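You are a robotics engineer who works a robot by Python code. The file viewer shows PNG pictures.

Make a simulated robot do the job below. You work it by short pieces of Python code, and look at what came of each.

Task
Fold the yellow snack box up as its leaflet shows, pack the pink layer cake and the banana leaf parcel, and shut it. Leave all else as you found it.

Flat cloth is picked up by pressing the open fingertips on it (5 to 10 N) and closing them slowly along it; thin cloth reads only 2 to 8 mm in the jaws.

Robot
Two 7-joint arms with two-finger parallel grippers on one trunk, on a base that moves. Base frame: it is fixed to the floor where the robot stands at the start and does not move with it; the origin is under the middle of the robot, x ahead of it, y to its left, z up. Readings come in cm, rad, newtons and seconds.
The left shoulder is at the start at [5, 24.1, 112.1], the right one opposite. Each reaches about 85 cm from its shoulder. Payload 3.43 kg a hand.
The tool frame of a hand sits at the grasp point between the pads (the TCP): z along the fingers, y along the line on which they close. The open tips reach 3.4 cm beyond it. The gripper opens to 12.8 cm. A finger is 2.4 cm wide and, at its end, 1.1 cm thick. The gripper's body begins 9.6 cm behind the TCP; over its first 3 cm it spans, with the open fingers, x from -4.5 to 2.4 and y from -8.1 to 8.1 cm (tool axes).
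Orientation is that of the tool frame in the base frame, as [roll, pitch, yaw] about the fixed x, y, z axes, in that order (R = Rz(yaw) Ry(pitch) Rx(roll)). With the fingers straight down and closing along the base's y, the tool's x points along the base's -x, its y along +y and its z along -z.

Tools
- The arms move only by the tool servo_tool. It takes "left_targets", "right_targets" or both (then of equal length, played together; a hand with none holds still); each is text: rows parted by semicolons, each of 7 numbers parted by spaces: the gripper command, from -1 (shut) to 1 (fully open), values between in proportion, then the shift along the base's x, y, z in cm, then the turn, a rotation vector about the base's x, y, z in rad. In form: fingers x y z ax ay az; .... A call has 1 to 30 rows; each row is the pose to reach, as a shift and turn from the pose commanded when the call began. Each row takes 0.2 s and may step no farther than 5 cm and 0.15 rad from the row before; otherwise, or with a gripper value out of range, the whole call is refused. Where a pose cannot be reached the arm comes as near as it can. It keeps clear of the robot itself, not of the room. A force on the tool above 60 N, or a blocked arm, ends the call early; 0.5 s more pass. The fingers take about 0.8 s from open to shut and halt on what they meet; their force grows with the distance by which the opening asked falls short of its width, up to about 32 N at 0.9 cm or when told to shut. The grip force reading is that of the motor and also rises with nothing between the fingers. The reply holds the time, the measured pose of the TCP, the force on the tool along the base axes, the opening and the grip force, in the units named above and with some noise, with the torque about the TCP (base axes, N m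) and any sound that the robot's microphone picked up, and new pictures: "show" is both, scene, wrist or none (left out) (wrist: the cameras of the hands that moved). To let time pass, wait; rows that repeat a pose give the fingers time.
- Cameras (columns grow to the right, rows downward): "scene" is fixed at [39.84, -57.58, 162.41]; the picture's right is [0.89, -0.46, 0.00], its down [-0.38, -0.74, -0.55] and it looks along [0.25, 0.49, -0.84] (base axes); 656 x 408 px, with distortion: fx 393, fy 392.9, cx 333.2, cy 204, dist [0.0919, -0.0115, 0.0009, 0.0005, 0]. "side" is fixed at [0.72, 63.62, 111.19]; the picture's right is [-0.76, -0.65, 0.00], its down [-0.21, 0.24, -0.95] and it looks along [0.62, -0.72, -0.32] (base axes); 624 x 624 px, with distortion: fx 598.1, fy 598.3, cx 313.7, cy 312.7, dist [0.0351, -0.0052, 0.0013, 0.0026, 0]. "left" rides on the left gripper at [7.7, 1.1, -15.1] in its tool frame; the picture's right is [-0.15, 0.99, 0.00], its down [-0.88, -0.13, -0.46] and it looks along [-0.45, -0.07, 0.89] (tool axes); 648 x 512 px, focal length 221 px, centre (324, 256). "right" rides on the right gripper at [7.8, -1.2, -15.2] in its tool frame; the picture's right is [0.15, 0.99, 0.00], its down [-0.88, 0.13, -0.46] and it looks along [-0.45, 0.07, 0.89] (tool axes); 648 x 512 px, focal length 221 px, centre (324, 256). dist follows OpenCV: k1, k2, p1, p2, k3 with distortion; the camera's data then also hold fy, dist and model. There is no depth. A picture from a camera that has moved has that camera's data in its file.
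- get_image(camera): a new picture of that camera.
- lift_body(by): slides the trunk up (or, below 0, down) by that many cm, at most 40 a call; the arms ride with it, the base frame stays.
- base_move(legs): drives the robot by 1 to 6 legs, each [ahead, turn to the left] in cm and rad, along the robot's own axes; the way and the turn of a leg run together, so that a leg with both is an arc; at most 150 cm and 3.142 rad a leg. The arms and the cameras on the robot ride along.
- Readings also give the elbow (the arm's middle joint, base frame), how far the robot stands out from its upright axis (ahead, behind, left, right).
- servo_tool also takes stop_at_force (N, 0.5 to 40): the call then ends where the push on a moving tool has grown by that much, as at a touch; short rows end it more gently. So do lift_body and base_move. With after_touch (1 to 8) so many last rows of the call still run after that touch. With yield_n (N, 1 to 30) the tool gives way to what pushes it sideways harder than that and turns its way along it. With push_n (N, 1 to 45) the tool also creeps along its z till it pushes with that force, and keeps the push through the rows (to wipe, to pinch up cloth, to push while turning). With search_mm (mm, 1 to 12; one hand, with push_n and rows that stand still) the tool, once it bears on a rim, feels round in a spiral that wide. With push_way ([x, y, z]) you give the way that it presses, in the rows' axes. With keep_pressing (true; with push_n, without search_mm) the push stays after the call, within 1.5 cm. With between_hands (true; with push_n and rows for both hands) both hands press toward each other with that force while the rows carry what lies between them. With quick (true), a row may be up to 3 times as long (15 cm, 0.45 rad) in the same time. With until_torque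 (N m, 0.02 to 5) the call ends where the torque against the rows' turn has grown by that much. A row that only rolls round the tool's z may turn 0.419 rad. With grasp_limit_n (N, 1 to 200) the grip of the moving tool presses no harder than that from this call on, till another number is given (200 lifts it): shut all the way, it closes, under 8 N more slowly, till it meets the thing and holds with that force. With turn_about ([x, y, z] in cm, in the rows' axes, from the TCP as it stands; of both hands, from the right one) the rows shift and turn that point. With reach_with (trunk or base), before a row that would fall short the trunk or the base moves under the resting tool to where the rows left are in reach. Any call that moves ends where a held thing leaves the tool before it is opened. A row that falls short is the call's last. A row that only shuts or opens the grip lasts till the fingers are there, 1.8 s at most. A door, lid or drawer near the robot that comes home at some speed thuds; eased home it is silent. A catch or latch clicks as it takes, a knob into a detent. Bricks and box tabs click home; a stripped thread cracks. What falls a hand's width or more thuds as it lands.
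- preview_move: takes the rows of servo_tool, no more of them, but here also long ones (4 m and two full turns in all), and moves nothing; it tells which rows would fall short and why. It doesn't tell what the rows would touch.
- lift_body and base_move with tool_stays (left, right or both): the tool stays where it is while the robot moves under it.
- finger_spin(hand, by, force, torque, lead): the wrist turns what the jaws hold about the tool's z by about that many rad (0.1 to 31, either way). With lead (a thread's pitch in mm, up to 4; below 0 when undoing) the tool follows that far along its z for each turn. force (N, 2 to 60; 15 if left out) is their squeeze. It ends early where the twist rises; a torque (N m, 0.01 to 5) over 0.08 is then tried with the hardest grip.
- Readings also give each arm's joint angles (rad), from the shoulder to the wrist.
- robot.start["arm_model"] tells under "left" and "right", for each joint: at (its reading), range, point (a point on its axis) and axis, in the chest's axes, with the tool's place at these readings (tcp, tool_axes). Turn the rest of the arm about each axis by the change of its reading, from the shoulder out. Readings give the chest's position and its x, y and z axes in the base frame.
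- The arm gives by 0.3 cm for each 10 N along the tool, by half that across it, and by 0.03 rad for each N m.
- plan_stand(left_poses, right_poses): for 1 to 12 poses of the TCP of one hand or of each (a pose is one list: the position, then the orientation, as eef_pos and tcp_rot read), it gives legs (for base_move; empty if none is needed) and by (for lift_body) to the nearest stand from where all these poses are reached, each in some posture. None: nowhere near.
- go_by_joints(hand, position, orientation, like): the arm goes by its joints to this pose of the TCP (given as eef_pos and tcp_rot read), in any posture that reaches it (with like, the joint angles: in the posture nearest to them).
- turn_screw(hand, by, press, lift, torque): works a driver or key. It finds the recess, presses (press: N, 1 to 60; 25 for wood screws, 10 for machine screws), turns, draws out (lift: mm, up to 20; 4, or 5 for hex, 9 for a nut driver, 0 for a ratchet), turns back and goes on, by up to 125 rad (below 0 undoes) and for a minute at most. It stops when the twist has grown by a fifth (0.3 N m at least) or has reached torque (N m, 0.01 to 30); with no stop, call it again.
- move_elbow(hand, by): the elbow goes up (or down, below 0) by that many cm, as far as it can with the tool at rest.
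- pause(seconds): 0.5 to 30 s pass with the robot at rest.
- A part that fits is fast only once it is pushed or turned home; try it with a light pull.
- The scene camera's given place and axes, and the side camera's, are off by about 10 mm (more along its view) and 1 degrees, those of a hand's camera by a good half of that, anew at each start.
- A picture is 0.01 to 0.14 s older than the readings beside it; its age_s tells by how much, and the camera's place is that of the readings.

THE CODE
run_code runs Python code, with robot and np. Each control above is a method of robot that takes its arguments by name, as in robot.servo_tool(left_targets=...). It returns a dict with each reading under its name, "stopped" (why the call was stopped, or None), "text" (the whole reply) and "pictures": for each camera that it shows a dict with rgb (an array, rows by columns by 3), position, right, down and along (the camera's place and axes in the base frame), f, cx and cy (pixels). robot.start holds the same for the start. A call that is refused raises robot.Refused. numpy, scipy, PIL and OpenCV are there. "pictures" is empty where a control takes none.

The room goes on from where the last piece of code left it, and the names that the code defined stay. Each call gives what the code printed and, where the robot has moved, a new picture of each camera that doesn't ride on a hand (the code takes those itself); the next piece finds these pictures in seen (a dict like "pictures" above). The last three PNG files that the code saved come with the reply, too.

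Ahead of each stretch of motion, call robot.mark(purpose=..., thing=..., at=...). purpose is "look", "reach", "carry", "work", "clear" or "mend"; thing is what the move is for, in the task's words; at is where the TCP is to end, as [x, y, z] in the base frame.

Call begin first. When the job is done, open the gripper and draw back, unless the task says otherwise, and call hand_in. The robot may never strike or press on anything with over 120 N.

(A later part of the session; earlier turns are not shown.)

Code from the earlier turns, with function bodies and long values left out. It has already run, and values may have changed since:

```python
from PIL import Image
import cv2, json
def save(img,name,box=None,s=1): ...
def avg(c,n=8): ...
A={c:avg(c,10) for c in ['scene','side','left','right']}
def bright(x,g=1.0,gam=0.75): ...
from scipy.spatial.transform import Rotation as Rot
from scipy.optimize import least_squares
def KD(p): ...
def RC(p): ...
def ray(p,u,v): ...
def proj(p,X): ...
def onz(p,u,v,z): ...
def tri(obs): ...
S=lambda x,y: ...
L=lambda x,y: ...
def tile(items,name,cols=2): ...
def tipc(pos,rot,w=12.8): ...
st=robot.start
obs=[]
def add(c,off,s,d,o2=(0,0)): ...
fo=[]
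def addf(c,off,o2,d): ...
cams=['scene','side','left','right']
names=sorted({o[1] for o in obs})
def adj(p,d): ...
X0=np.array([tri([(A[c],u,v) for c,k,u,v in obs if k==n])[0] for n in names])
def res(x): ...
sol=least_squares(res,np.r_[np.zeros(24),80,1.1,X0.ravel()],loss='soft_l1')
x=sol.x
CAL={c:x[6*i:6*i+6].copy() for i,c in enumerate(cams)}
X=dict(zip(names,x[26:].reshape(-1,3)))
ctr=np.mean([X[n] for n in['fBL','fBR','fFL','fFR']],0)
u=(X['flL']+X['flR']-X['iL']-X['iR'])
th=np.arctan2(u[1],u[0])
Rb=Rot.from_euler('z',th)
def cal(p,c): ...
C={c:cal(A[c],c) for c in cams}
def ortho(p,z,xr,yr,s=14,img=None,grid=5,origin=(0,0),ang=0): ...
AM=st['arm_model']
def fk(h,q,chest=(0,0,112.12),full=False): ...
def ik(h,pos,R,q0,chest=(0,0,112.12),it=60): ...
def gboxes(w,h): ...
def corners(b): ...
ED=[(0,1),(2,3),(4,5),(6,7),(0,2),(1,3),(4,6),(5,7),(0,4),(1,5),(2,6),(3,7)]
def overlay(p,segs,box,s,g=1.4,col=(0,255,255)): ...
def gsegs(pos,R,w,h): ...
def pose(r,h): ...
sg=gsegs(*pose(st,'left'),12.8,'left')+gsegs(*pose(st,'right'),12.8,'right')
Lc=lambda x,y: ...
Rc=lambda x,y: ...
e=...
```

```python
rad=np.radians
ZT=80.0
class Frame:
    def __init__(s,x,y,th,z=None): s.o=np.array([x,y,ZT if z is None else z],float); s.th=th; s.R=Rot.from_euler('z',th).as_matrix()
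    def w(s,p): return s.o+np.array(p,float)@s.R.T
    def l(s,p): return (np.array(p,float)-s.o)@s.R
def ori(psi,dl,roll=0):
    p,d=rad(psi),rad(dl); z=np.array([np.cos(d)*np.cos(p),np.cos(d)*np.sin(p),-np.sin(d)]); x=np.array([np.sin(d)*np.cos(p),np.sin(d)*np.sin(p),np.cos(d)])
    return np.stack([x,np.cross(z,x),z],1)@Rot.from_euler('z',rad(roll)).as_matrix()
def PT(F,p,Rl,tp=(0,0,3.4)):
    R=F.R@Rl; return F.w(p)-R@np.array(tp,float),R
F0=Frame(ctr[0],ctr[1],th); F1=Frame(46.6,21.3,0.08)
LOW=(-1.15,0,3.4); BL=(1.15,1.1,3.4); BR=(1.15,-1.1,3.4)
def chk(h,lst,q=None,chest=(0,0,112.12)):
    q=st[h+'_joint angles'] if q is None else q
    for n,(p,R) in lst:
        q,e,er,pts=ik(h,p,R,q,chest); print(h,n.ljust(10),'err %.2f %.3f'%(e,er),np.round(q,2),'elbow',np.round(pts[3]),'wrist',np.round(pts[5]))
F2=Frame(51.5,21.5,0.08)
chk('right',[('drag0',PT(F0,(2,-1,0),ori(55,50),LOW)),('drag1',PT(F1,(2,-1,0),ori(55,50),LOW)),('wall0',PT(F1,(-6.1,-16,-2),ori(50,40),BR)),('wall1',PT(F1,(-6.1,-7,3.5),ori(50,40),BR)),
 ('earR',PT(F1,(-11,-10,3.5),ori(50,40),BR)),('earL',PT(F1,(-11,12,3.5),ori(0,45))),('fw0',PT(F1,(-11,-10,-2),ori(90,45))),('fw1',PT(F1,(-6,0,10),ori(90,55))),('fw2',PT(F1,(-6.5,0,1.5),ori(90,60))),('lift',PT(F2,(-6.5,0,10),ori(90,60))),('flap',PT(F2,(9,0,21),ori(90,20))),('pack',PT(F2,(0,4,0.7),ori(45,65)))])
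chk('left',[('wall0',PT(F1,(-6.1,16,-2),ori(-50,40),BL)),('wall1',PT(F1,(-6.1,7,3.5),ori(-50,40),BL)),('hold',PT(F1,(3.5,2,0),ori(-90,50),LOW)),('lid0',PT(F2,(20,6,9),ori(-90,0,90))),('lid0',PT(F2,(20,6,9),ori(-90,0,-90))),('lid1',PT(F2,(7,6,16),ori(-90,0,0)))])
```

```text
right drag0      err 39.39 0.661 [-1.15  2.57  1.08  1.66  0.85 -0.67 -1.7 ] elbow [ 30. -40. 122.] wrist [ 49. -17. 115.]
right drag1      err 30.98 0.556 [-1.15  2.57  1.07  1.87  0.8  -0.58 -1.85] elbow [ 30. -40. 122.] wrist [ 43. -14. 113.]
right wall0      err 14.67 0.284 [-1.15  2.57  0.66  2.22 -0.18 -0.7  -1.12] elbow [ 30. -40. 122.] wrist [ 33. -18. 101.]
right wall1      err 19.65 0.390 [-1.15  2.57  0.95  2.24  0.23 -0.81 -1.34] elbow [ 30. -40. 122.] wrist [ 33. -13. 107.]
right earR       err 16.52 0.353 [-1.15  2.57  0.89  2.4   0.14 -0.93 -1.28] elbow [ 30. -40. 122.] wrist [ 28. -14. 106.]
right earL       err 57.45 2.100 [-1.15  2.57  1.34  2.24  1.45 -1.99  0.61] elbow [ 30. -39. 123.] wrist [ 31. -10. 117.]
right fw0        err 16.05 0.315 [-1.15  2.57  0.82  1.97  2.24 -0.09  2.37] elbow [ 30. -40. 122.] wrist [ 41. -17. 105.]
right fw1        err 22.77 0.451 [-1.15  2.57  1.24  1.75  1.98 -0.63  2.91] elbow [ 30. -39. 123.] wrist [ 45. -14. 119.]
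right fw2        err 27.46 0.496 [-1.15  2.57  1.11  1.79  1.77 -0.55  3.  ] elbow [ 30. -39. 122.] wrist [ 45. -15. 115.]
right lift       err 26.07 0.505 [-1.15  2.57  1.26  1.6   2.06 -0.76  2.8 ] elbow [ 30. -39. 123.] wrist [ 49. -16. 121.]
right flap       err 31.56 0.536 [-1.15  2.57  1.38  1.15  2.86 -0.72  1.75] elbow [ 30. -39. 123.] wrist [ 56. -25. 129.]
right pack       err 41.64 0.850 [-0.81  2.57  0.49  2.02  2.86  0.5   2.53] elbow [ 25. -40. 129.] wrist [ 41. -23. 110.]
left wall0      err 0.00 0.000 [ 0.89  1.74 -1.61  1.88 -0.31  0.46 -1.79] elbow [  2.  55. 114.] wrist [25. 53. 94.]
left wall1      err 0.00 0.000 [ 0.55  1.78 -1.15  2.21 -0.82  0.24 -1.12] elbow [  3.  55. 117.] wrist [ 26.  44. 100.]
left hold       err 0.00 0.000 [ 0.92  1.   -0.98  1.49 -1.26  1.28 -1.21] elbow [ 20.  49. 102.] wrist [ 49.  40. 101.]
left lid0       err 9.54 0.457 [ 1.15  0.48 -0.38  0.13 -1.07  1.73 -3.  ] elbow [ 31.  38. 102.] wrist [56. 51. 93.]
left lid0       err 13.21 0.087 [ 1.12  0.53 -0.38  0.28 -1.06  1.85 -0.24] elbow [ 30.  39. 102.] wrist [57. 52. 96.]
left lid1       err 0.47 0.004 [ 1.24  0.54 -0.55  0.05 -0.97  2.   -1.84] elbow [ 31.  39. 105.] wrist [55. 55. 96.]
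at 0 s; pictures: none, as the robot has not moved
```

```python
RL=[('drag0',PT(F0,(2,-1,0),ori(55,50),LOW)),('drag1',PT(F1,(2,-1,0),ori(55,50),LOW)),('wall0',PT(F1,(-6.1,-16,-2),ori(50,40),BR)),('wall1',PT(F1,(-6.1,-7,3.5),ori(50,40),BR)),
 ('earR',PT(F1,(-11,-10,3.5),ori(50,40),BR)),('earL',PT(F1,(-11,12,3.5),ori(0,45))),('fw0',PT(F1,(-11,-10,-2),ori(90,45))),('fw1',PT(F1,(-6,0,10),ori(90,55))),('fw2',PT(F1,(-6.5,0,1.5),ori(90,60))),('lift',PT(F2,(-6.5,0,10),ori(90,60))),('flap',PT(F2,(9,0,21),ori(90,20))),('pack',PT(F2,(0,4,0.7),ori(45,65)))]
chk('right',RL,[0.9,1.0,1.0,1.5,1.2,1.2,0])
def rowtxt(g,dp,rv): return '%.3f %.3f %.3f %.3f %.4f %.4f %.4f'%(g,*dp,*rv)
def prev(h,lst,r=None):
    p0,R0=pose(r or st,h)
    t=';'.join(rowtxt(0,p-p0,Rot.from_matrix(R@R0.T).as_rotvec()) for p,R in lst)
    return robot.preview_move(**{h+'_targets':t})
print(prev('right',[(np.array([50,-8,92.]),RL[0][1][1]),PT(F0,(2,-1,4),ori(55,50),LOW)])['text'])
pl,Rl=pose(st,'left');pr,Rr=pose(st,'right')
a=PT(F1,(-8,18,10),ori(-50,40),BL); b=PT(F0,(2,-1,4),ori(55,50),LOW)
r=robot.preview_move(left_targets=rowtxt(-1,a[0]-pl,Rot.from_matrix(a[1]@Rl.T).as_rotvec()),right_targets=rowtxt(0,b[0]-pr,Rot.from_matrix(b[1]@Rr.T).as_rotvec()));print(r)
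```

```text
right drag0      err 0.00 0.000 [ 1.29 -0.21 -1.51  0.93 -2.18  0.87  0.52] elbow [ 34. -16. 104.] wrist [ 48.  11. 101.]
right drag1      err 0.00 0.000 [ 1.34  0.03 -1.65  1.48 -2.15  0.85  0.58] elbow [ 35. -23. 105.] wrist [ 40.   6. 101.]
right wall0      err 0.00 0.000 [ 0.62  0.65 -1.2   2.14 -2.65  0.89  0.43] elbow [ 21. -42.  92.] wrist [ 30. -13.  94.]
right wall1      err 0.00 0.000 [ 0.9   0.38 -1.37  2.1  -2.69  1.1   0.71] elbow [ 28. -34.  94.] wrist [ 30.  -4. 100.]
right earR       err 0.00 0.000 [ 0.82  0.49 -1.39  2.3  -2.77  1.17  0.75] elbow [ 26. -37.  93.] wrist [ 25.  -8. 100.]
right earL       err 24.56 0.397 [ 1.16 -0.4  -1.72  1.19 -2.65  1.84  1.81] elbow [ 30. -10. 101.] wrist [30. 20. 96.]
right fw0        err 0.00 0.000 [ 1.9   0.13 -2.5   1.87 -2.11 -0.17  0.58] elbow [ 35. -27. 121.] wrist [38. -9. 97.]
right fw1        err 0.00 0.000 [ 2.34 -0.35 -2.51  1.51 -2.57 -0.53  1.67] elbow [ 27. -12. 131.] wrist [ 42.   5. 112.]
right fw2        err 1.34 0.029 [ 2.16 -0.4  -2.55  1.44 -2.74 -0.42  1.78] elbow [ 29. -11. 126.] wrist [ 42.   7. 105.]
right lift       err 0.12 0.003 [ 2.25 -0.4  -2.56  1.24 -2.79 -0.71  1.88] elbow [ 28. -11. 129.] wrist [ 46.   7. 113.]
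right flap       err 0.09 0.002 [ 1.59 -0.31 -2.38  0.13 -2.67 -1.24  1.6 ] elbow [ 34. -13. 111.] wrist [ 62.  -3. 110.]
right pack       err 13.45 0.537 [ 2.1  -0.4  -2.57  0.98 -2.86 -0.52  2.95] elbow [ 30. -11. 125.] wrist [ 50.   8. 113.]
right hand would fall short: row 2 (row 2: joint 1, 2 at its end (1 is at the shoulder); short by 26.7 cm and 0.0 rad; no clear posture reaches the last pose from here; it does with the base 20.0 cm ahead and 0.0 to the left; with reach_with the robot looks for a place from which the rows are in reach)
{'stopped': None, 'text': 'right hand would fall short: row 1 (row 1: joint 1, 2 at its end (1 is at the shoulder); short by 29.8 cm and 1.222 rad; no clear posture reaches the last pose from here; it does with the base 20.0 cm ahead and 0.0 to the left; with reach_with the robot looks for a place from which the rows are in reach)', 'right hand would fall short': 'row 1 (row 1: joint 1, 2 at its end (1 is at the shoulder); short by 29.8 cm and 1.222 rad; no clear posture reaches the last pose from here; it does with the base 20.0 cm ahead and 0.0 to the left; with reach_with the robot looks for a place from which the rows are in reach)', 'pictures': {}}
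at 0 s; pictures: scene, side
```

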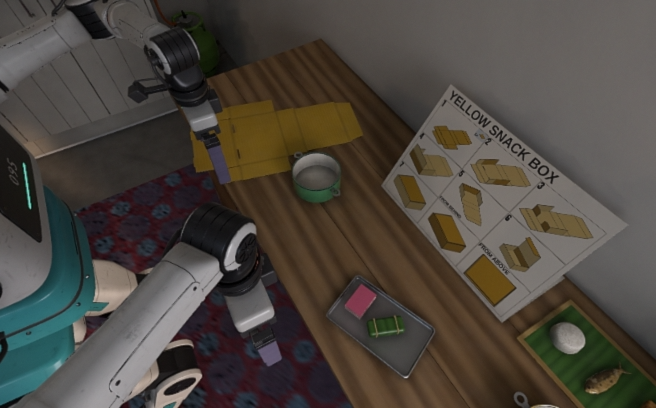

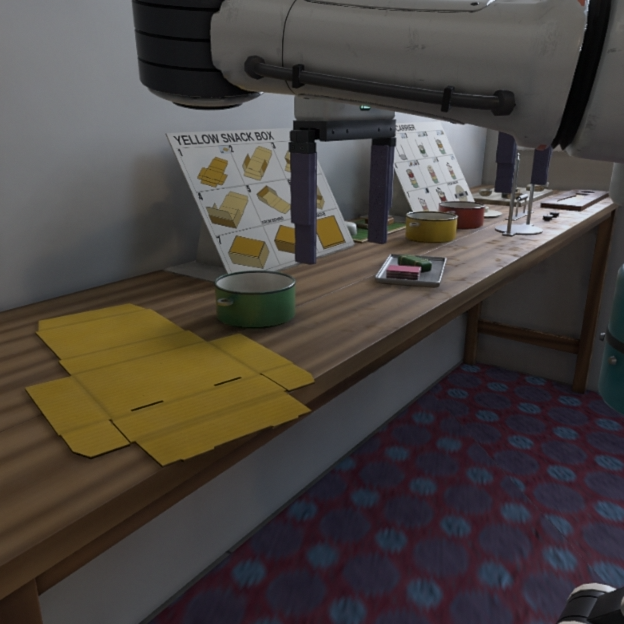

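```python
def torob(lst,bx,by,hd):
    Rz=Rot.from_euler('z',-hd).as_matrix(); return [(n,(Rz@(p-np.array([bx,by,0])),Rz@R)) for n,(p,R) in lst]
F2=Frame(53,21,0.08+rad(102))
W0=Frame(0,0,0)
RL=[('drag0',PT(F0,(2,-1,0),ori(75,55),LOW)),('drag1',PT(F1,(2,-1,0),ori(75,55),LOW)),('wall0',PT(F1,(-6.1,-16,-2),ori(60,40),BR)),('wall1',PT(F1,(-6.1,-7,3.5),ori(60,40),BR)),
 ('earR',PT(F1,(-11,-10,3.5),ori(50,45),BR)),('earL',PT(F1,(-11,12,3.5),ori(30,70))),('fw0',PT(F1,(-11,-10,-2),ori(90,45))),('fw1',PT(F1,(-6,0,10),ori(90,55))),('fw2',PT(F1,(-6.5,0,1.5),ori(90,75))),('turn',PT(F2,(-6.5,0,1.5),ori(90,75))),('pack',PT(F2,(0,4,0.7),ori(0,80))),('cake',PT(W0,(59.7,-32.9,0.5),ori(24,80))),('parcel',PT(W0,(62,-39.7,0.5),ori(-15,80)))]
LL=[('wall0',PT(F1,(-6.1,16,-2),ori(-50,40),BL)),('wall1',PT(F1,(-6.1,7,3.5),ori(-50,40),BL)),('hold',PT(F1,(3.5,2,0),ori(-80,50),LOW)),('flap0',PT(F2,(26.7,5.5,0),ori(-90,0,-90))),('flap1',PT(F2,(18,5.5,14),ori(-90,0,0))),('flap2',PT(F2,(2,5.5,17),ori(-90,0,90))),('flap3',PT(F2,(-5,5.5,6.5),ori(-90,0,170)))]
print(LL[3][1][1], F2.R)
for bx,by,hd in[(0,0,.42),(3,.7,.45)]:
    a=torob(RL,bx,by,hd);b=torob(LL,bx,by,hd)
    chk('right',a,[1.3,.4,-1.4,1.5,-1.5,1.2,0]);chk('left',b)
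    f=lambda l:[list(map(float,np.r_[p,Rot.from_matrix(R).as_euler('xyz')])) for n,(p,R) in l]
    print(robot.plan_stand(right_poses=f(a[:1]+a[2:]))['text']);print(robot.plan_stand(left_poses=f(b))['text'])
```

```text
[[-0.285  0.     0.958]
 [ 0.958 -0.     0.285]
 [ 0.     1.     0.   ]] [[-0.285 -0.958  0.   ]
 [ 0.958 -0.285  0.   ]
 [ 0.     0.     1.   ]]
right drag0      err 0.00 0.000 [ 1.35  0.46 -1.53  1.39 -1.93  0.89  0.31] elbow [ 33. -36. 106.] wrist [ 52. -13. 103.]
right drag1      err 0.00 0.000 [ 1.3   0.59 -1.52  1.75 -1.95  0.92  0.24] elbow [ 31. -40. 105.] wrist [ 45. -13. 103.]
right wall0      err 0.00 0.000 [-0.02  1.09 -0.6   2.37 -2.64  0.71  0.4 ] elbow [  6. -51.  97.] wrist [ 25. -27.  94.]
right wall1      err 0.00 0.000 [ 0.32  0.72 -0.74  2.39 -2.66  1.16  0.41] elbow [ 14. -44.  90.] wrist [ 28. -19. 100.]
right earR       err 3.21 0.081 [ 0.69  0.83 -1.27  2.51 -2.86  1.41  1.02] elbow [ 20. -46.  95.] wrist [ 23. -16. 100.]
right earL       err 0.00 0.000 [ 1.61 -0.2  -1.71  1.42 -1.86  1.39  1.48] elbow [ 35. -16. 113.] wrist [ 36.  14. 109.]
right fw0        err 0.00 0.000 [ 1.1   1.06 -1.62  2.24 -2.06  0.57  0.01] elbow [ 20. -50. 104.] wrist [ 31. -23.  97.]
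right fw1        err 0.00 0.000 [ 1.46  0.63 -1.45  1.96 -1.69  1.05  0.11] elbow [ 31. -41. 110.] wrist [ 40. -12. 112.]
right fw2        err 0.00 0.000 [ 1.51  0.35 -1.64  1.71 -1.68  1.23  0.14] elbow [ 35. -33. 110.] wrist [ 43.  -4. 108.]
right turn       err 0.00 0.000 [ 1.51  0.02 -1.65  0.52 -1.38  1.69 -2.5 ] elbow [ 36. -23. 110.] wrist [ 63. -10. 108.]
right pack       err 0.00 0.000 [ 1.52  0.29 -1.66  1.31 -1.52  1.3  -0.43] elbow [ 35. -31. 111.] wrist [ 52.  -7. 107.]
right cake       err 0.00 0.000 [ 1.3   1.58 -1.46  1.67 -1.6   1.24  0.1 ] elbow [  7. -55. 112.] wrist [ 36. -54. 107.]
right parcel     err 0.00 0.000 [ 1.15  1.56 -1.31  1.51 -1.67  1.28  0.66] elbow [  7. -55. 112.] wrist [ 37. -59. 107.]
left wall0      err 0.00 0.000 [ 0.89  1.08 -1.22  1.6  -1.1   0.76 -1.14] elbow [ 18.  51. 102.] wrist [44. 38. 94.]
left wall1      err 0.00 0.000 [ 1.    1.05 -1.26  1.9  -1.42  0.7  -0.63] elbow [ 20.  50. 103.] wrist [ 41.  30. 100.]
left hold       err 0.00 0.000 [ 1.26  0.39 -1.35  1.08 -1.23  1.22 -1.21] elbow [ 33.  34. 103.] wrist [ 58.  17. 101.]
left flap0      err 0.00 0.000 [-0.29  0.25 -0.06  1.85 -0.04  0.03 -1.31] elbow [-2. 32. 83.] wrist [28. 28. 80.]
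left flap1      err 0.00 0.000 [ 0.12  0.71 -0.71  2.29 -0.72 -0.87 -1.9 ] elbow [ 9. 43. 88.] wrist [27. 20. 94.]
left flap2      err 0.00 0.000 [ 1.56  0.19 -2.13  2.16 -0.18 -1.89 -2.66] elbow [ 36.  28. 111.] wrist [25.  4. 97.]
left flap3      err 6.06 0.444 [ 1.72 -0.4  -2.57  1.75  0.49 -1.83 -3.  ] elbow [ 33.  11. 115.] wrist [27. -3. 88.]
legs: [[0.0, 0.262]]
by: 10.0
solution.py:74: UserWarning: Gimbal lock detected. Setting third angle to zero since it is not possible to uniquely determine all angles.
legs: [[0.0, -1.571], [7.5, 0.0], [0.0, 1.309]]
by: 0.0
right drag0      err 0.00 0.000 [ 1.34  0.55 -1.53  1.57 -2.03  0.92  0.46] elbow [ 32. -39. 106.] wrist [ 49. -14. 103.]
right drag1      err 0.00 0.000 [ 1.27  0.66 -1.51  1.9  -2.05  0.95  0.37] elbow [ 30. -42. 105.] wrist [ 41. -14. 103.]
right wall0      err 0.00 0.000 [-0.39  0.93 -0.29  2.47 -2.66  0.78  0.21] elbow [ -0. -49.  94.] wrist [ 21. -27.  94.]
right wall1      err 0.00 0.000 [ 0.11  0.64 -0.62  2.5  -2.76  1.25  0.34] elbow [  9. -42.  87.] wrist [ 24. -19. 100.]
right earR       err 7.55 0.224 [ 1.03  0.85 -1.71  2.51 -2.86  1.47  1.35] elbow [ 24. -46. 101.] wrist [ 21. -16.  99.]
right earL       err 0.00 0.000 [ 1.64 -0.19 -1.74  1.52 -1.84  1.4   1.61] elbow [ 35. -16. 114.] wrist [ 33.  13. 109.]
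right fw0        err 0.00 0.000 [ 0.96  1.12 -1.55  2.36 -2.24  0.61  0.14] elbow [ 17. -51. 103.] wrist [ 27. -24.  97.]
right fw1        err 0.00 0.000 [ 1.43  0.67 -1.41  2.09 -1.77  1.09  0.24] elbow [ 30. -42. 109.] wrist [ 37. -13. 112.]
right fw2        err 0.00 0.000 [ 1.5   0.39 -1.64  1.85 -1.73  1.24  0.27] elbow [ 34. -34. 110.] wrist [ 40.  -5. 108.]
right turn       err 0.00 0.000 [ 1.54  0.21 -1.69  0.92 -1.32  1.62 -2.28] elbow [ 36. -29. 111.] wrist [ 60. -11. 108.]
right pack       err 0.00 0.000 [ 1.54  0.37 -1.68  1.5  -1.54  1.28 -0.29] elbow [ 35. -33. 111.] wrist [ 49.  -7. 107.]
right cake       err 0.00 0.000 [ 1.26  1.73 -1.46  1.8  -1.59  1.19  0.11] elbow [  2. -55. 113.] wrist [ 32. -55. 107.]
right parcel     err 0.00 0.000 [ 1.04  1.72 -1.28  1.65 -1.63  1.2   0.68] elbow [  3. -55. 114.] wrist [ 32. -59. 107.]
left wall0      err 0.00 0.000 [ 0.87  1.12 -1.23  1.69 -1.11  0.74 -1.13] elbow [ 17.  51. 103.] wrist [42. 37. 94.]
left wall1      err 0.00 0.000 [ 0.97  1.09 -1.26  1.99 -1.46  0.69 -0.6 ] elbow [ 19.  51. 104.] wrist [ 39.  29. 100.]
left hold       err 0.00 0.000 [ 1.24  0.44 -1.35  1.23 -1.26  1.19 -1.14] elbow [ 32.  36. 103.] wrist [ 55.  16. 101.]
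left flap0      err 0.00 0.000 [-0.36  0.26 -0.07  1.91 -0.01  0.05 -1.34] elbow [-4. 32. 83.] wrist [26. 28. 80.]
left flap1      err 0.00 0.000 [ 0.04  0.72 -0.7   2.35 -0.76 -0.86 -1.91] elbow [ 8. 44. 88.] wrist [25. 19. 94.]
left flap2      err 0.00 0.000 [ 1.52  0.16 -2.13  2.22 -0.22 -1.97 -2.7 ] elbow [ 36.  27. 110.] wrist [22.  4. 97.]
left flap3      err 7.94 0.434 [ 1.69 -0.4  -2.57  1.81  0.48 -1.92 -3.  ] elbow [ 33.  11. 114.] wrist [25. -2. 88.]
legs: [[0.0, -1.571], [-7.5, 0.0], [0.0, 1.571]]
by: 10.0
legs: []
by: 0.0
at 0 s; pictures: scene, side
```

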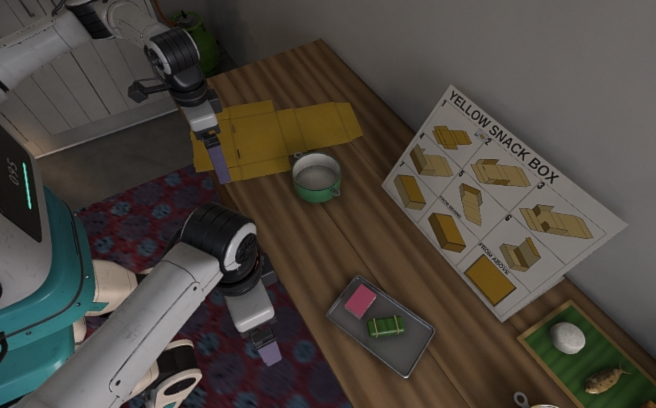

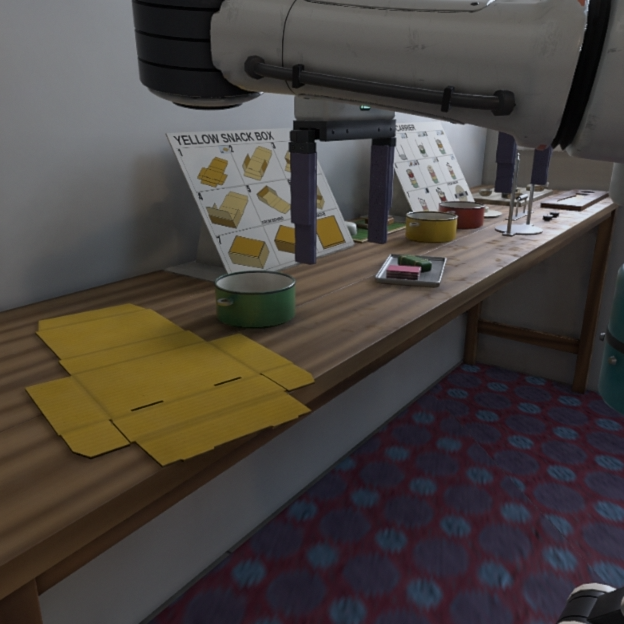

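```python
import warnings; warnings.filterwarnings('ignore')
RL2=[('wall0',PT(F1,(-6.1,-16,-2),ori(65,45),BR)),('wall1',PT(F1,(-6.1,-7,3.5),ori(65,45),BR)),
 ('earR',PT(F1,(-11,-10,3.5),ori(65,55),BR)),('earR2',PT(F1,(-5,-5.5,3.5),ori(45,60),BR)),('earL',PT(F1,(-11,12,3.5),ori(30,70))),('earL1',PT(F1,(-11,12,3.5),ori(45,80))),('earL2',PT(F1,(-5.5,5,3.5),ori(30,70))),('fw0',PT(F1,(-11,-10,-2),ori(90,45))),('fw1',PT(F1,(-6,0,10),ori(90,55))),('fw2',PT(F1,(-6.5,0,1.5),ori(90,75))),('turn',PT(F2,(-6.5,0,1.5),ori(90,75)))]
LL2=[('flap0',PT(F2,(26.7,5.5,0),ori(-90,0,90))),('flap1',PT(F2,(18,5.5,14),ori(-90,0,30))),('flap2',PT(F2,(2,5.5,17),ori(-90,0,-100))),('flap3',PT(F2,(-5,5.5,6.5),ori(-90,0,-170)))]
for hd in(.35,.45):
    a=torob(RL2,0,0,hd); b=torob(LL2,0,0,hd); chk('right',a,[1.3,.4,-1.4,1.5,-1.5,1.2,0]); chk('left',b,[-.29,.25,-.06,1.85,0,0,1.5])
    for k in a: print(hd,k[0],robot.plan_stand(right_poses=f([k]))['text'].replace('\n',' '))
    for k in b: print(hd,k[0],robot.plan_stand(left_poses=f([k]))['text'].replace('\n',' '))
```

```text
right wall0      err 0.00 0.000 [ 0.57  1.13 -1.11  2.3  -2.42  0.72  0.36] elbow [ 14. -51. 100.] wrist [ 29. -26.  96.]
right wall1      err 0.00 0.000 [ 0.78  0.79 -1.12  2.28 -2.43  1.08  0.49] elbow [ 22. -45.  96.] wrist [ 31. -17. 102.]
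right earR       err 0.00 0.000 [ 1.02  0.82 -1.31  2.41 -2.31  1.25  0.68] elbow [ 24. -45. 101.] wrist [ 28. -16. 105.]
right earR2      err 0.00 0.000 [ 1.43  0.53 -1.63  2.15 -2.23  1.31  1.19] elbow [ 32. -38. 108.] wrist [ 33.  -8. 106.]
right earL       err 0.00 0.000 [ 1.62 -0.28 -1.73  1.34 -1.84  1.36  1.43] elbow [ 34. -14. 113.] wrist [ 35.  16. 109.]
right earL1      err 0.00 0.000 [ 1.61 -0.3  -1.69  1.16 -1.63  1.37  0.96] elbow [ 34. -13. 113.] wrist [ 40.  16. 110.]
right earL2      err 0.00 0.000 [ 1.66 -0.02 -1.77  1.55 -1.83  1.3   1.39] elbow [ 36. -21. 114.] wrist [ 38.   8. 109.]
right fw0        err 0.00 0.000 [ 1.14  0.97 -1.65  2.18 -1.99  0.59 -0.05] elbow [ 22. -48. 104.] wrist [ 33. -21.  97.]
right fw1        err 0.00 0.000 [ 1.48  0.53 -1.47  1.89 -1.66  1.04  0.06] elbow [ 33. -38. 110.] wrist [ 41.  -9. 112.]
right fw2        err 0.00 0.000 [ 1.52  0.25 -1.65  1.63 -1.65  1.22  0.09] elbow [ 35. -30. 110.] wrist [ 43.  -1. 108.]
right turn       err 0.54 0.008 [ 1.49 -0.3  -1.59  0.03 -1.48  1.74 -2.75] elbow [ 34. -13. 110.] wrist [ 63.  -5. 108.]
left flap0      err 0.00 0.000 [-0.36  0.24  0.01  1.89  0.29  0.04  1.51] elbow [-4. 32. 83.] wrist [26. 30. 80.]
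left flap1      err 0.00 0.000 [-0.29 -0.2  -0.01  2.34  0.22 -0.5   2.23] elbow [-2. 18. 82.] wrist [26. 21. 94.]
left flap2      err 11.00 0.735 [-0.64 -0.4  -0.31  2.25  0.73 -0.43  3.  ] elbow [-10.  11.  88.] wrist [20. 11. 89.]
left flap3      err 7.23 0.292 [-0.52 -0.4  -0.37  1.83  2.86 -0.1   2.47] elbow [-7. 11. 87.] wrist [21.  4. 81.]
0.35 wall0 legs: [] by: 0.0
0.35 wall1 legs: [] by: 0.0
0.35 earR legs: [] by: 0.0
0.35 earR2 legs: [] by: 0.0
0.35 earL legs: [[7.5, 0.0]] by: 0.0
0.35 earL1 legs: [[7.5, 0.0]] by: 0.0
0.35 earL2 legs: [] by: 10.0
0.35 fw0 legs: [] by: 0.0
0.35 fw1 legs: [] by: 0.0
0.35 fw2 legs: [[0.0, -1.571], [-7.5, 0.0], [0.0, 1.571]] by: 0.0
0.35 turn legs: [[15.0, 0.0]] by: 0.0
0.35 flap0 legs: [] by: 0.0
0.35 flap1 legs: [] by: 0.0
0.35 flap2 legs: [] by: 0.0
0.35 flap3 legs: [] by: 0.0
right wall0      err 0.00 0.000 [ 0.43  1.27 -1.02  2.37 -2.53  0.66  0.49] elbow [ 10. -53. 103.] wrist [ 26. -28.  96.]
right wall1      err 0.00 0.000 [ 0.64  0.9  -0.99  2.36 -2.47  1.09  0.53] elbow [ 18. -47.  96.] wrist [ 29. -20. 102.]
right earR       err 0.00 0.000 [ 0.89  0.93 -1.2   2.5  -2.36  1.29  0.71] elbow [ 21. -48. 100.] wrist [ 26. -19. 105.]
right earR2      err 0.00 0.000 [ 1.38  0.65 -1.6   2.24 -2.27  1.36  1.23] elbow [ 30. -41. 107.] wrist [ 32. -11. 106.]
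right earL       err 0.00 0.000 [ 1.64 -0.17 -1.74  1.45 -1.83  1.37  1.52] elbow [ 35. -17. 114.] wrist [ 36.  13. 109.]
right earL1      err 0.00 0.000 [ 1.63 -0.16 -1.71  1.29 -1.63  1.36  1.05] elbow [ 35. -17. 114.] wrist [ 41.  12. 110.]
right earL2      err 0.00 0.000 [ 1.68  0.1  -1.78  1.66 -1.84  1.31  1.47] elbow [ 36. -25. 115.] wrist [ 39.   4. 109.]
right fw0        err 0.00 0.000 [ 1.06  1.11 -1.59  2.26 -2.08  0.57  0.03] elbow [ 19. -51. 104.] wrist [ 30. -24.  97.]
right fw1        err 0.00 0.000 [ 1.45  0.67 -1.43  1.99 -1.7   1.06  0.13] elbow [ 30. -42. 109.] wrist [ 40. -13. 112.]
right fw2        err 0.00 0.000 [ 1.5   0.39 -1.63  1.74 -1.69  1.24  0.17] elbow [ 34. -34. 110.] wrist [ 43.  -5. 108.]
right turn       err 0.00 0.000 [ 1.52  0.1  -1.66  0.63 -1.36  1.68 -2.45] elbow [ 36. -25. 110.] wrist [ 63. -12. 108.]
left flap0      err 0.00 0.000 [-0.25  0.26 -0.1   1.84  0.28  0.02  1.51] elbow [-1. 32. 83.] wrist [29. 27. 80.]
left flap1      err 0.00 0.000 [-0.23 -0.2  -0.11  2.27  0.2  -0.51  2.23] elbow [ 0. 18. 82.] wrist [28. 19. 94.]
left flap2      err 12.83 0.741 [-0.63 -0.4  -0.35  2.2   0.7  -0.47  3.  ] elbow [-10.  11.  88.] wrist [20. 10. 89.]
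left flap3      err 8.12 0.264 [-0.5  -0.4  -0.43  1.77  2.83 -0.08  2.52] elbow [-7. 11. 87.] wrist [21.  2. 81.]
0.45 wall0 legs: [] by: 0.0
0.45 wall1 legs: [] by: 0.0
0.45 earR legs: [] by: 0.0
0.45 earR2 legs: [] by: 0.0
0.45 earL legs: [] by: 0.0
0.45 earL1 legs: [[7.5, 0.0]] by: 0.0
0.45 earL2 legs: [] by: 10.0
0.45 fw0 legs: [] by: 0.0
0.45 fw1 legs: [] by: 0.0
0.45 fw2 legs: [] by: -10.0
0.45 turn legs: [[15.0, 0.0]] by: 0.0
0.45 flap0 legs: [] by: 0.0
0.45 flap1 legs: [] by: 0.0
0.45 flap2 legs: [] by: 0.0
0.45 flap3 legs: [] by: 0.0
at 0 s; pictures: scene, side
```

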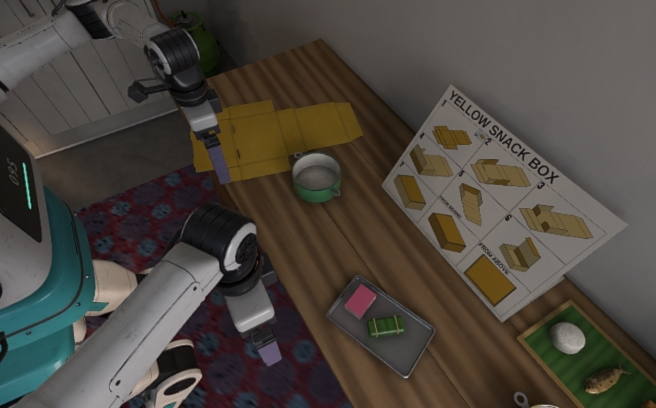

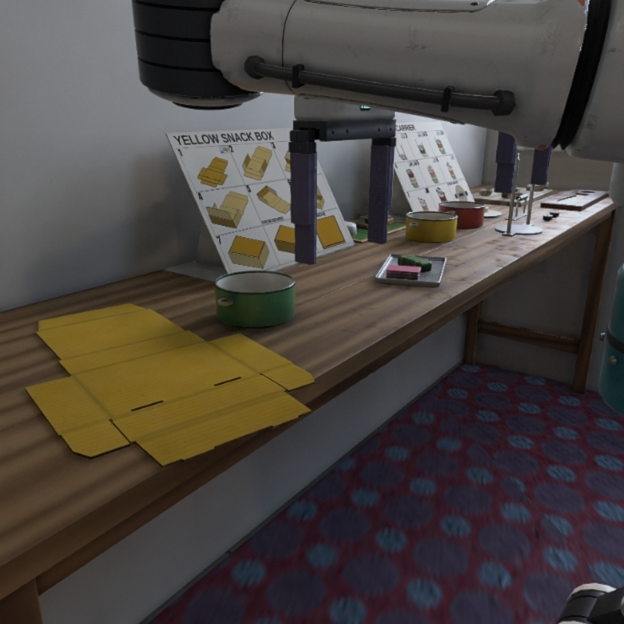

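```python
robot.mark(purpose='reach',thing='yellow snack box',at=[48.8,-14.3,102.5])
r=robot.base_move(legs=[[0,0.42]]); print(r['text'])
last=r
def base_of(r):
    ax=np.array(r['chest axes']); c=r['chest position']; return c[0],c[1],np.arctan2(ax[0][1],ax[0][0])
bx,by,hd=base_of(r); print(bx,by,hd)
tgt=PT(F0,(0,-4,11),ori(75,55),LOW)
n,(p,R)=torob([('a',tgt)],bx,by,hd)[0]
qg,e,er,pts=ik('right',p,R,[1.3,.4,-1.4,1.5,-1.5,1.2,0]); print(qg,e,tgt[0])
q0=np.array(r['right_joint angles']); Rz=Rot.from_euler('z',hd).as_matrix()
for t in np.linspace(0,1,9):
    p,R,pts,_=fk('right',q0+(qg-q0)*t,full=True); print(np.round(Rz@p),np.round(Rz@pts[3]))
```

```text
time: 1.8
left_eef_pos: [36.83, 24.23, 98.24]
left_tcp_rot: [3.141, -0.001, -2.721]
left_wrist_force: [1.6, 0.1, -0.8]
left_moment: [0.0, 0.02, 0.02]
left_gripper_width: 12.79
left_gripper_force: 0.1
left_joint angles: [1.691, 0.417, -1.41, 1.702, -1.431, 1.761, -1.834]
left_elbow: [16.6, 45.64, 115.96]
right_eef_pos: [48.73, -14.41, 102.36]
right_tcp_rot: [3.141, 0.0, -2.723]
right_wrist_force: [0.2, 0.0, 0.2]
right_moment: [-0.02, 0.0, -0.04]
right_gripper_width: 12.79
right_gripper_force: 0.1
right_joint angles: [-0.401, 2.155, 0.578, 1.951, -1.037, 1.468, -2.506]
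right_elbow: [32.53, -39.41, 127.99]
trunk travel left (down, up): [-29.2, 10.9]
robot x, y, heading: [0.23, 0.29, 0.418]
stands out: [48.0, 28.0, 40.9, 56.8]
chest position: [0.03, -0.06, 112.12]
chest axes: [[0.9126, 0.4088, 0.0001], [-0.4088, 0.9126, 0.0004], [0.0001, -0.0004, 1.0]]
0.03 -0.06 0.42114859474455374
[ 1.544  0.579 -1.482  1.615 -1.816  1.075  0.4  ] 6.565915661225653e-14 [56.855 18.668 94.445]
[ 49. -14. 102.] [ 33. -40. 128.]
[ 53. -20. 102.] [ 30. -44. 124.]
[ 55. -22.  99.] [ 28. -47. 118.]
[ 57. -21.  95.] [ 29. -47. 112.]
[ 59. -16.  91.] [ 32. -45. 107.]
[60. -7. 90.] [ 36. -41. 104.]
[59.  2. 90.] [ 40. -36. 104.]
[58. 11. 92.] [ 44. -29. 107.]
[57. 19. 94.] [ 45. -23. 112.]
at 2 s; pictures: scene, side
```

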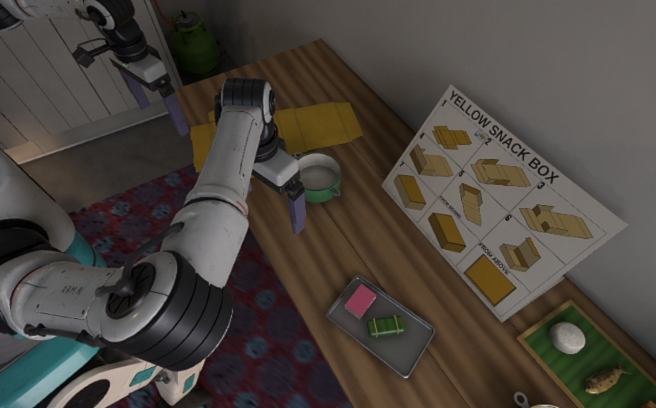

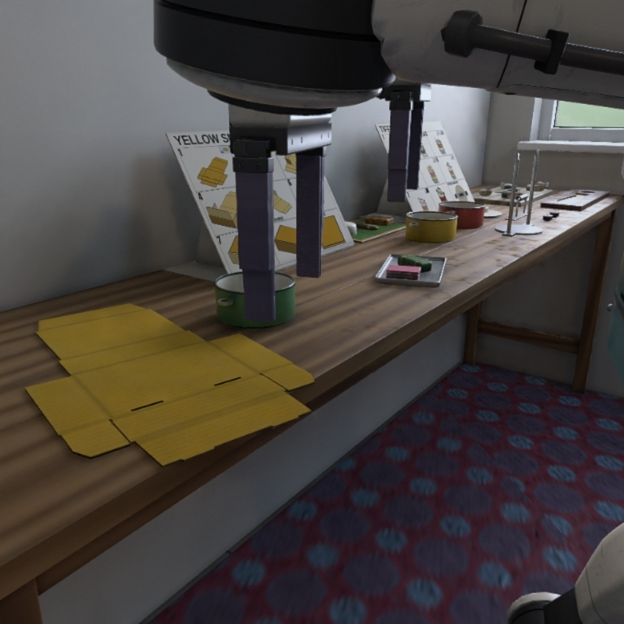

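```python
A2={c:avg(c,4) for c in cams}; r2=last
tp=np.array([54.,11,101]); Rt=tgt[1]
n,(p,R)=torob([('a',(tp,Rt))],bx,by,hd)[0]
qg,e,er,pts=ik('right',p,R,[1.3,.4,-1.4,1.5,-1.5,1.2,0]); print(qg,e)
zm=[]
for t in np.linspace(0,1,17):
    p,R=fk('right',q0+(qg-q0)*t); zm.append(min((corners(b)@R.T+p)[:,2].min() for b in gboxes(12.8,'right')))
print(np.round(zm))
if min(zm)>88.5:
    robot.mark(purpose='reach',thing='yellow snack box',at=list(map(float,tp)))
    r=robot.go_by_joints(hand='right',position=list(map(float,tp)),orientation=list(map(float,Rot.from_matrix(Rt).as_euler('xyz'))),like=list(map(float,qg))); print(r['text']); last=r
```

```text
[ 1.651  0.818 -1.406  1.875 -1.685  1.201  0.41 ] 1.9131948672901813e-14
[99. 99. 98. 97. 95. 94. 92. 91. 91. 91. 91. 92. 93. 94. 95. 96. 98.]
time: 6.0
left_eef_pos: [36.81, 24.28, 98.24]
left_tcp_rot: [3.141, -0.001, -2.719]
left_wrist_force: [0.2, 0.2, -0.1]
left_moment: [-0.01, -0.05, 0.01]
left_gripper_width: 12.79
left_gripper_force: 0.1
left_joint angles: [1.686, 0.415, -1.401, 1.7, -1.436, 1.77, -1.834]
left_elbow: [16.84, 45.9, 115.59]
right_eef_pos: [53.95, 10.97, 101.09]
right_tcp_rot: [3.139, -0.609, 1.109]
right_wrist_force: [0.3, -0.1, -0.2]
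right_moment: [0.0, 0.02, 0.01]
right_gripper_width: 12.79
right_gripper_force: 0.0
right_joint angles: [1.623, 0.815, -1.367, 1.876, -1.698, 1.227, 0.407]
right_elbow: [43.92, -30.04, 113.32]
trunk travel left (down, up): [-29.2, 10.9]
robot x, y, heading: [0.23, 0.29, 0.42]
stands out: [60.7, 28.0, 40.9, 51.9]
chest position: [0.04, 0.08, 111.91]
chest axes: [[0.9124, 0.4093, 0.0], [-0.4093, 0.9124, 0.0001], [0.0, -0.0001, 1.0]]
at 6 s; pictures: scene, side
```

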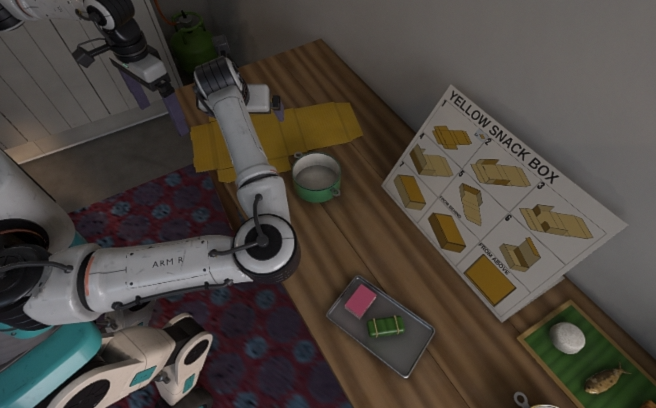

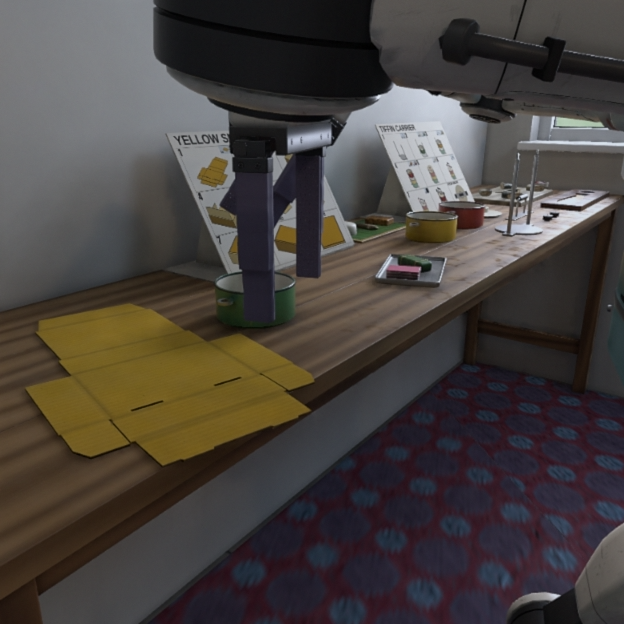

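```python
from scipy.interpolate import PchipInterpolator
CMD={h:pose(last,h) for h in('left','right')}; WID={'left':12.8,'right':12.8}
def sample(h,wps,n,ease=True):
    """smooth path from the commanded pose through waypoints (pos,R,width) -> n poses"""
    p0,R0=CMD[h]; Pp=[p0]+[w[0] for w in wps]; Rr=[R0]+[w[1] for w in wps]; Ww=[WID[h]]+[w[2] for w in wps]
    d=[max(np.linalg.norm(Pp[i+1]-Pp[i])/5,Rot.from_matrix(Rr[i+1]@Rr[i].T).magnitude()/.15,abs(Ww[i+1]-Ww[i])/10,1e-3) for i in range(len(wps))]
    s=np.r_[0,np.cumsum(d)]; t=np.arange(1,n+1)/n
    if ease: t=0.5*t+0.5*(3*t*t-2*t**3)
    t=t*s[-1]; Pi=PchipInterpolator(s,np.array(Pp))(t); Wi=np.interp(t,s,Ww)
    from scipy.spatial.transform import Slerp
    Ri=Slerp(s,Rot.from_matrix(np.array(Rr)))(np.clip(t,0,s[-1])).as_matrix()
    return list(zip(Pi,Ri,Wi))
def rows(h,ps):
    p0,R0=CMD[h]; return ';'.join(rowtxt(np.clip(w/6.4-1,-1,1),p-p0,Rot.from_matrix(R@R0.T).as_rotvec()) for p,R,w in ps)
SKIP=('joint angles','elbow','trunk travel','robot x','stands out','chest')
def brief(r): print('\n'.join(l for l in r['text'].split('\n') if not any(k in l.split(':')[0] for k in SKIP)))
def pv(left=None,right=None):
    a={h+'_targets':rows(h,ps) for h,ps in(('left',left),('right',right)) if ps}
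    t=robot.preview_move(**a)['text']; print('preview:',t); return 'fall short' not in t
def run(left=None,right=None,**kw):
    global last
    D={h:ps for h,ps in(('left',left),('right',right)) if ps}
    r=robot.servo_tool(**{h+'_targets':rows(h,ps) for h,ps in D.items()},**kw); last=r
    for h,ps in D.items():
        p,R=pose(r,h); e=p-ps[-1][0]; er=Rot.from_matrix(R@ps[-1][1].T).magnitude()
        print(h,'off by',np.round(e,2),round(er,3),'q',r[h+'_joint angles'])
        WID[h]=ps[-1][2]
        CMD[h]=(p,R) if (r['stopped'] or 'push_n' in kw or 'yield_n' in kw or np.linalg.norm(e)>.6) else (ps[-1][0],ps[-1][1])
    brief(r); return r
def mark(purpose,thing,at): robot.mark(purpose=purpose,thing=thing,at=[round(float(a),1) for a in at])
def snap(c,n=3): return cal(avg(c,n),c)
BOX='yellow snack box'
OH=ori(75,55); OL=ori(-50,40)
Rp=sample('right',[(*PT(F0,(1.5,-2,6),OH,LOW),6),(*PT(F0,(2,-1,0.9),OH,LOW),6)],14)
Lp=sample('left',[(*PT(F1,(-8,19,6),OL,BL),0)],14)
print(Rot.from_matrix(Lp[-1][1]@CMD['left'][1].T).magnitude())
Rp=sample('right',[(*PT(F0,(1.5,-2,6),OH,LOW),6),(*PT(F0,(2,-1,0.9),OH,LOW),6)],20)
Lp=sample('left',[(*PT(F1,(-8,19,6),OL,BL),0)],20)
if pv(Lp,Rp):
    mark('reach',BOX,Rp[-1][0]); r=run(Lp,Rp)
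    Q={c:snap(c) for c in cams}
    save(Q['right']['rgb'],'a.png',s=2); save(Q['left']['rgb'],'b.png',s=2)
```

```text
2.0538588015413546
preview: every row is in reach
left off by [ 0.03 -0.16 -0.  ] 0.006 q [1.087, 1.23, -1.271, 1.7, -0.993, 0.874, -1.089]
right off by [ 0.05  0.09 -0.06] 0.007 q [1.356, 0.466, -1.513, 1.393, -1.927, 0.902, 0.311]
time: 11.0
left_eef_pos: [35.57, 42.59, 87.3]
left_tcp_rot: [-3.138, -0.878, -0.796]
left_wrist_force: [0.3, -0.5, -0.1]
left_moment: [-0.02, -0.02, -0.01]
left_gripper_width: 0.02
left_gripper_force: 23.9
right_eef_pos: [59.47, 21.29, 84.28]
right_tcp_rot: [-3.137, -0.617, 1.102]
right_wrist_force: [-0.9, -0.3, 0.5]
right_moment: [-0.02, -0.02, 0.0]
right_gripper_width: 6.08
right_gripper_force: 0.1
left joints allow a turn about the tool's z of: [1.92, -4.189]
right joints allow a turn about the tool's z of: [3.316, -3.316]
at 11 s; pictures: scene, side, a.png, b.png
```

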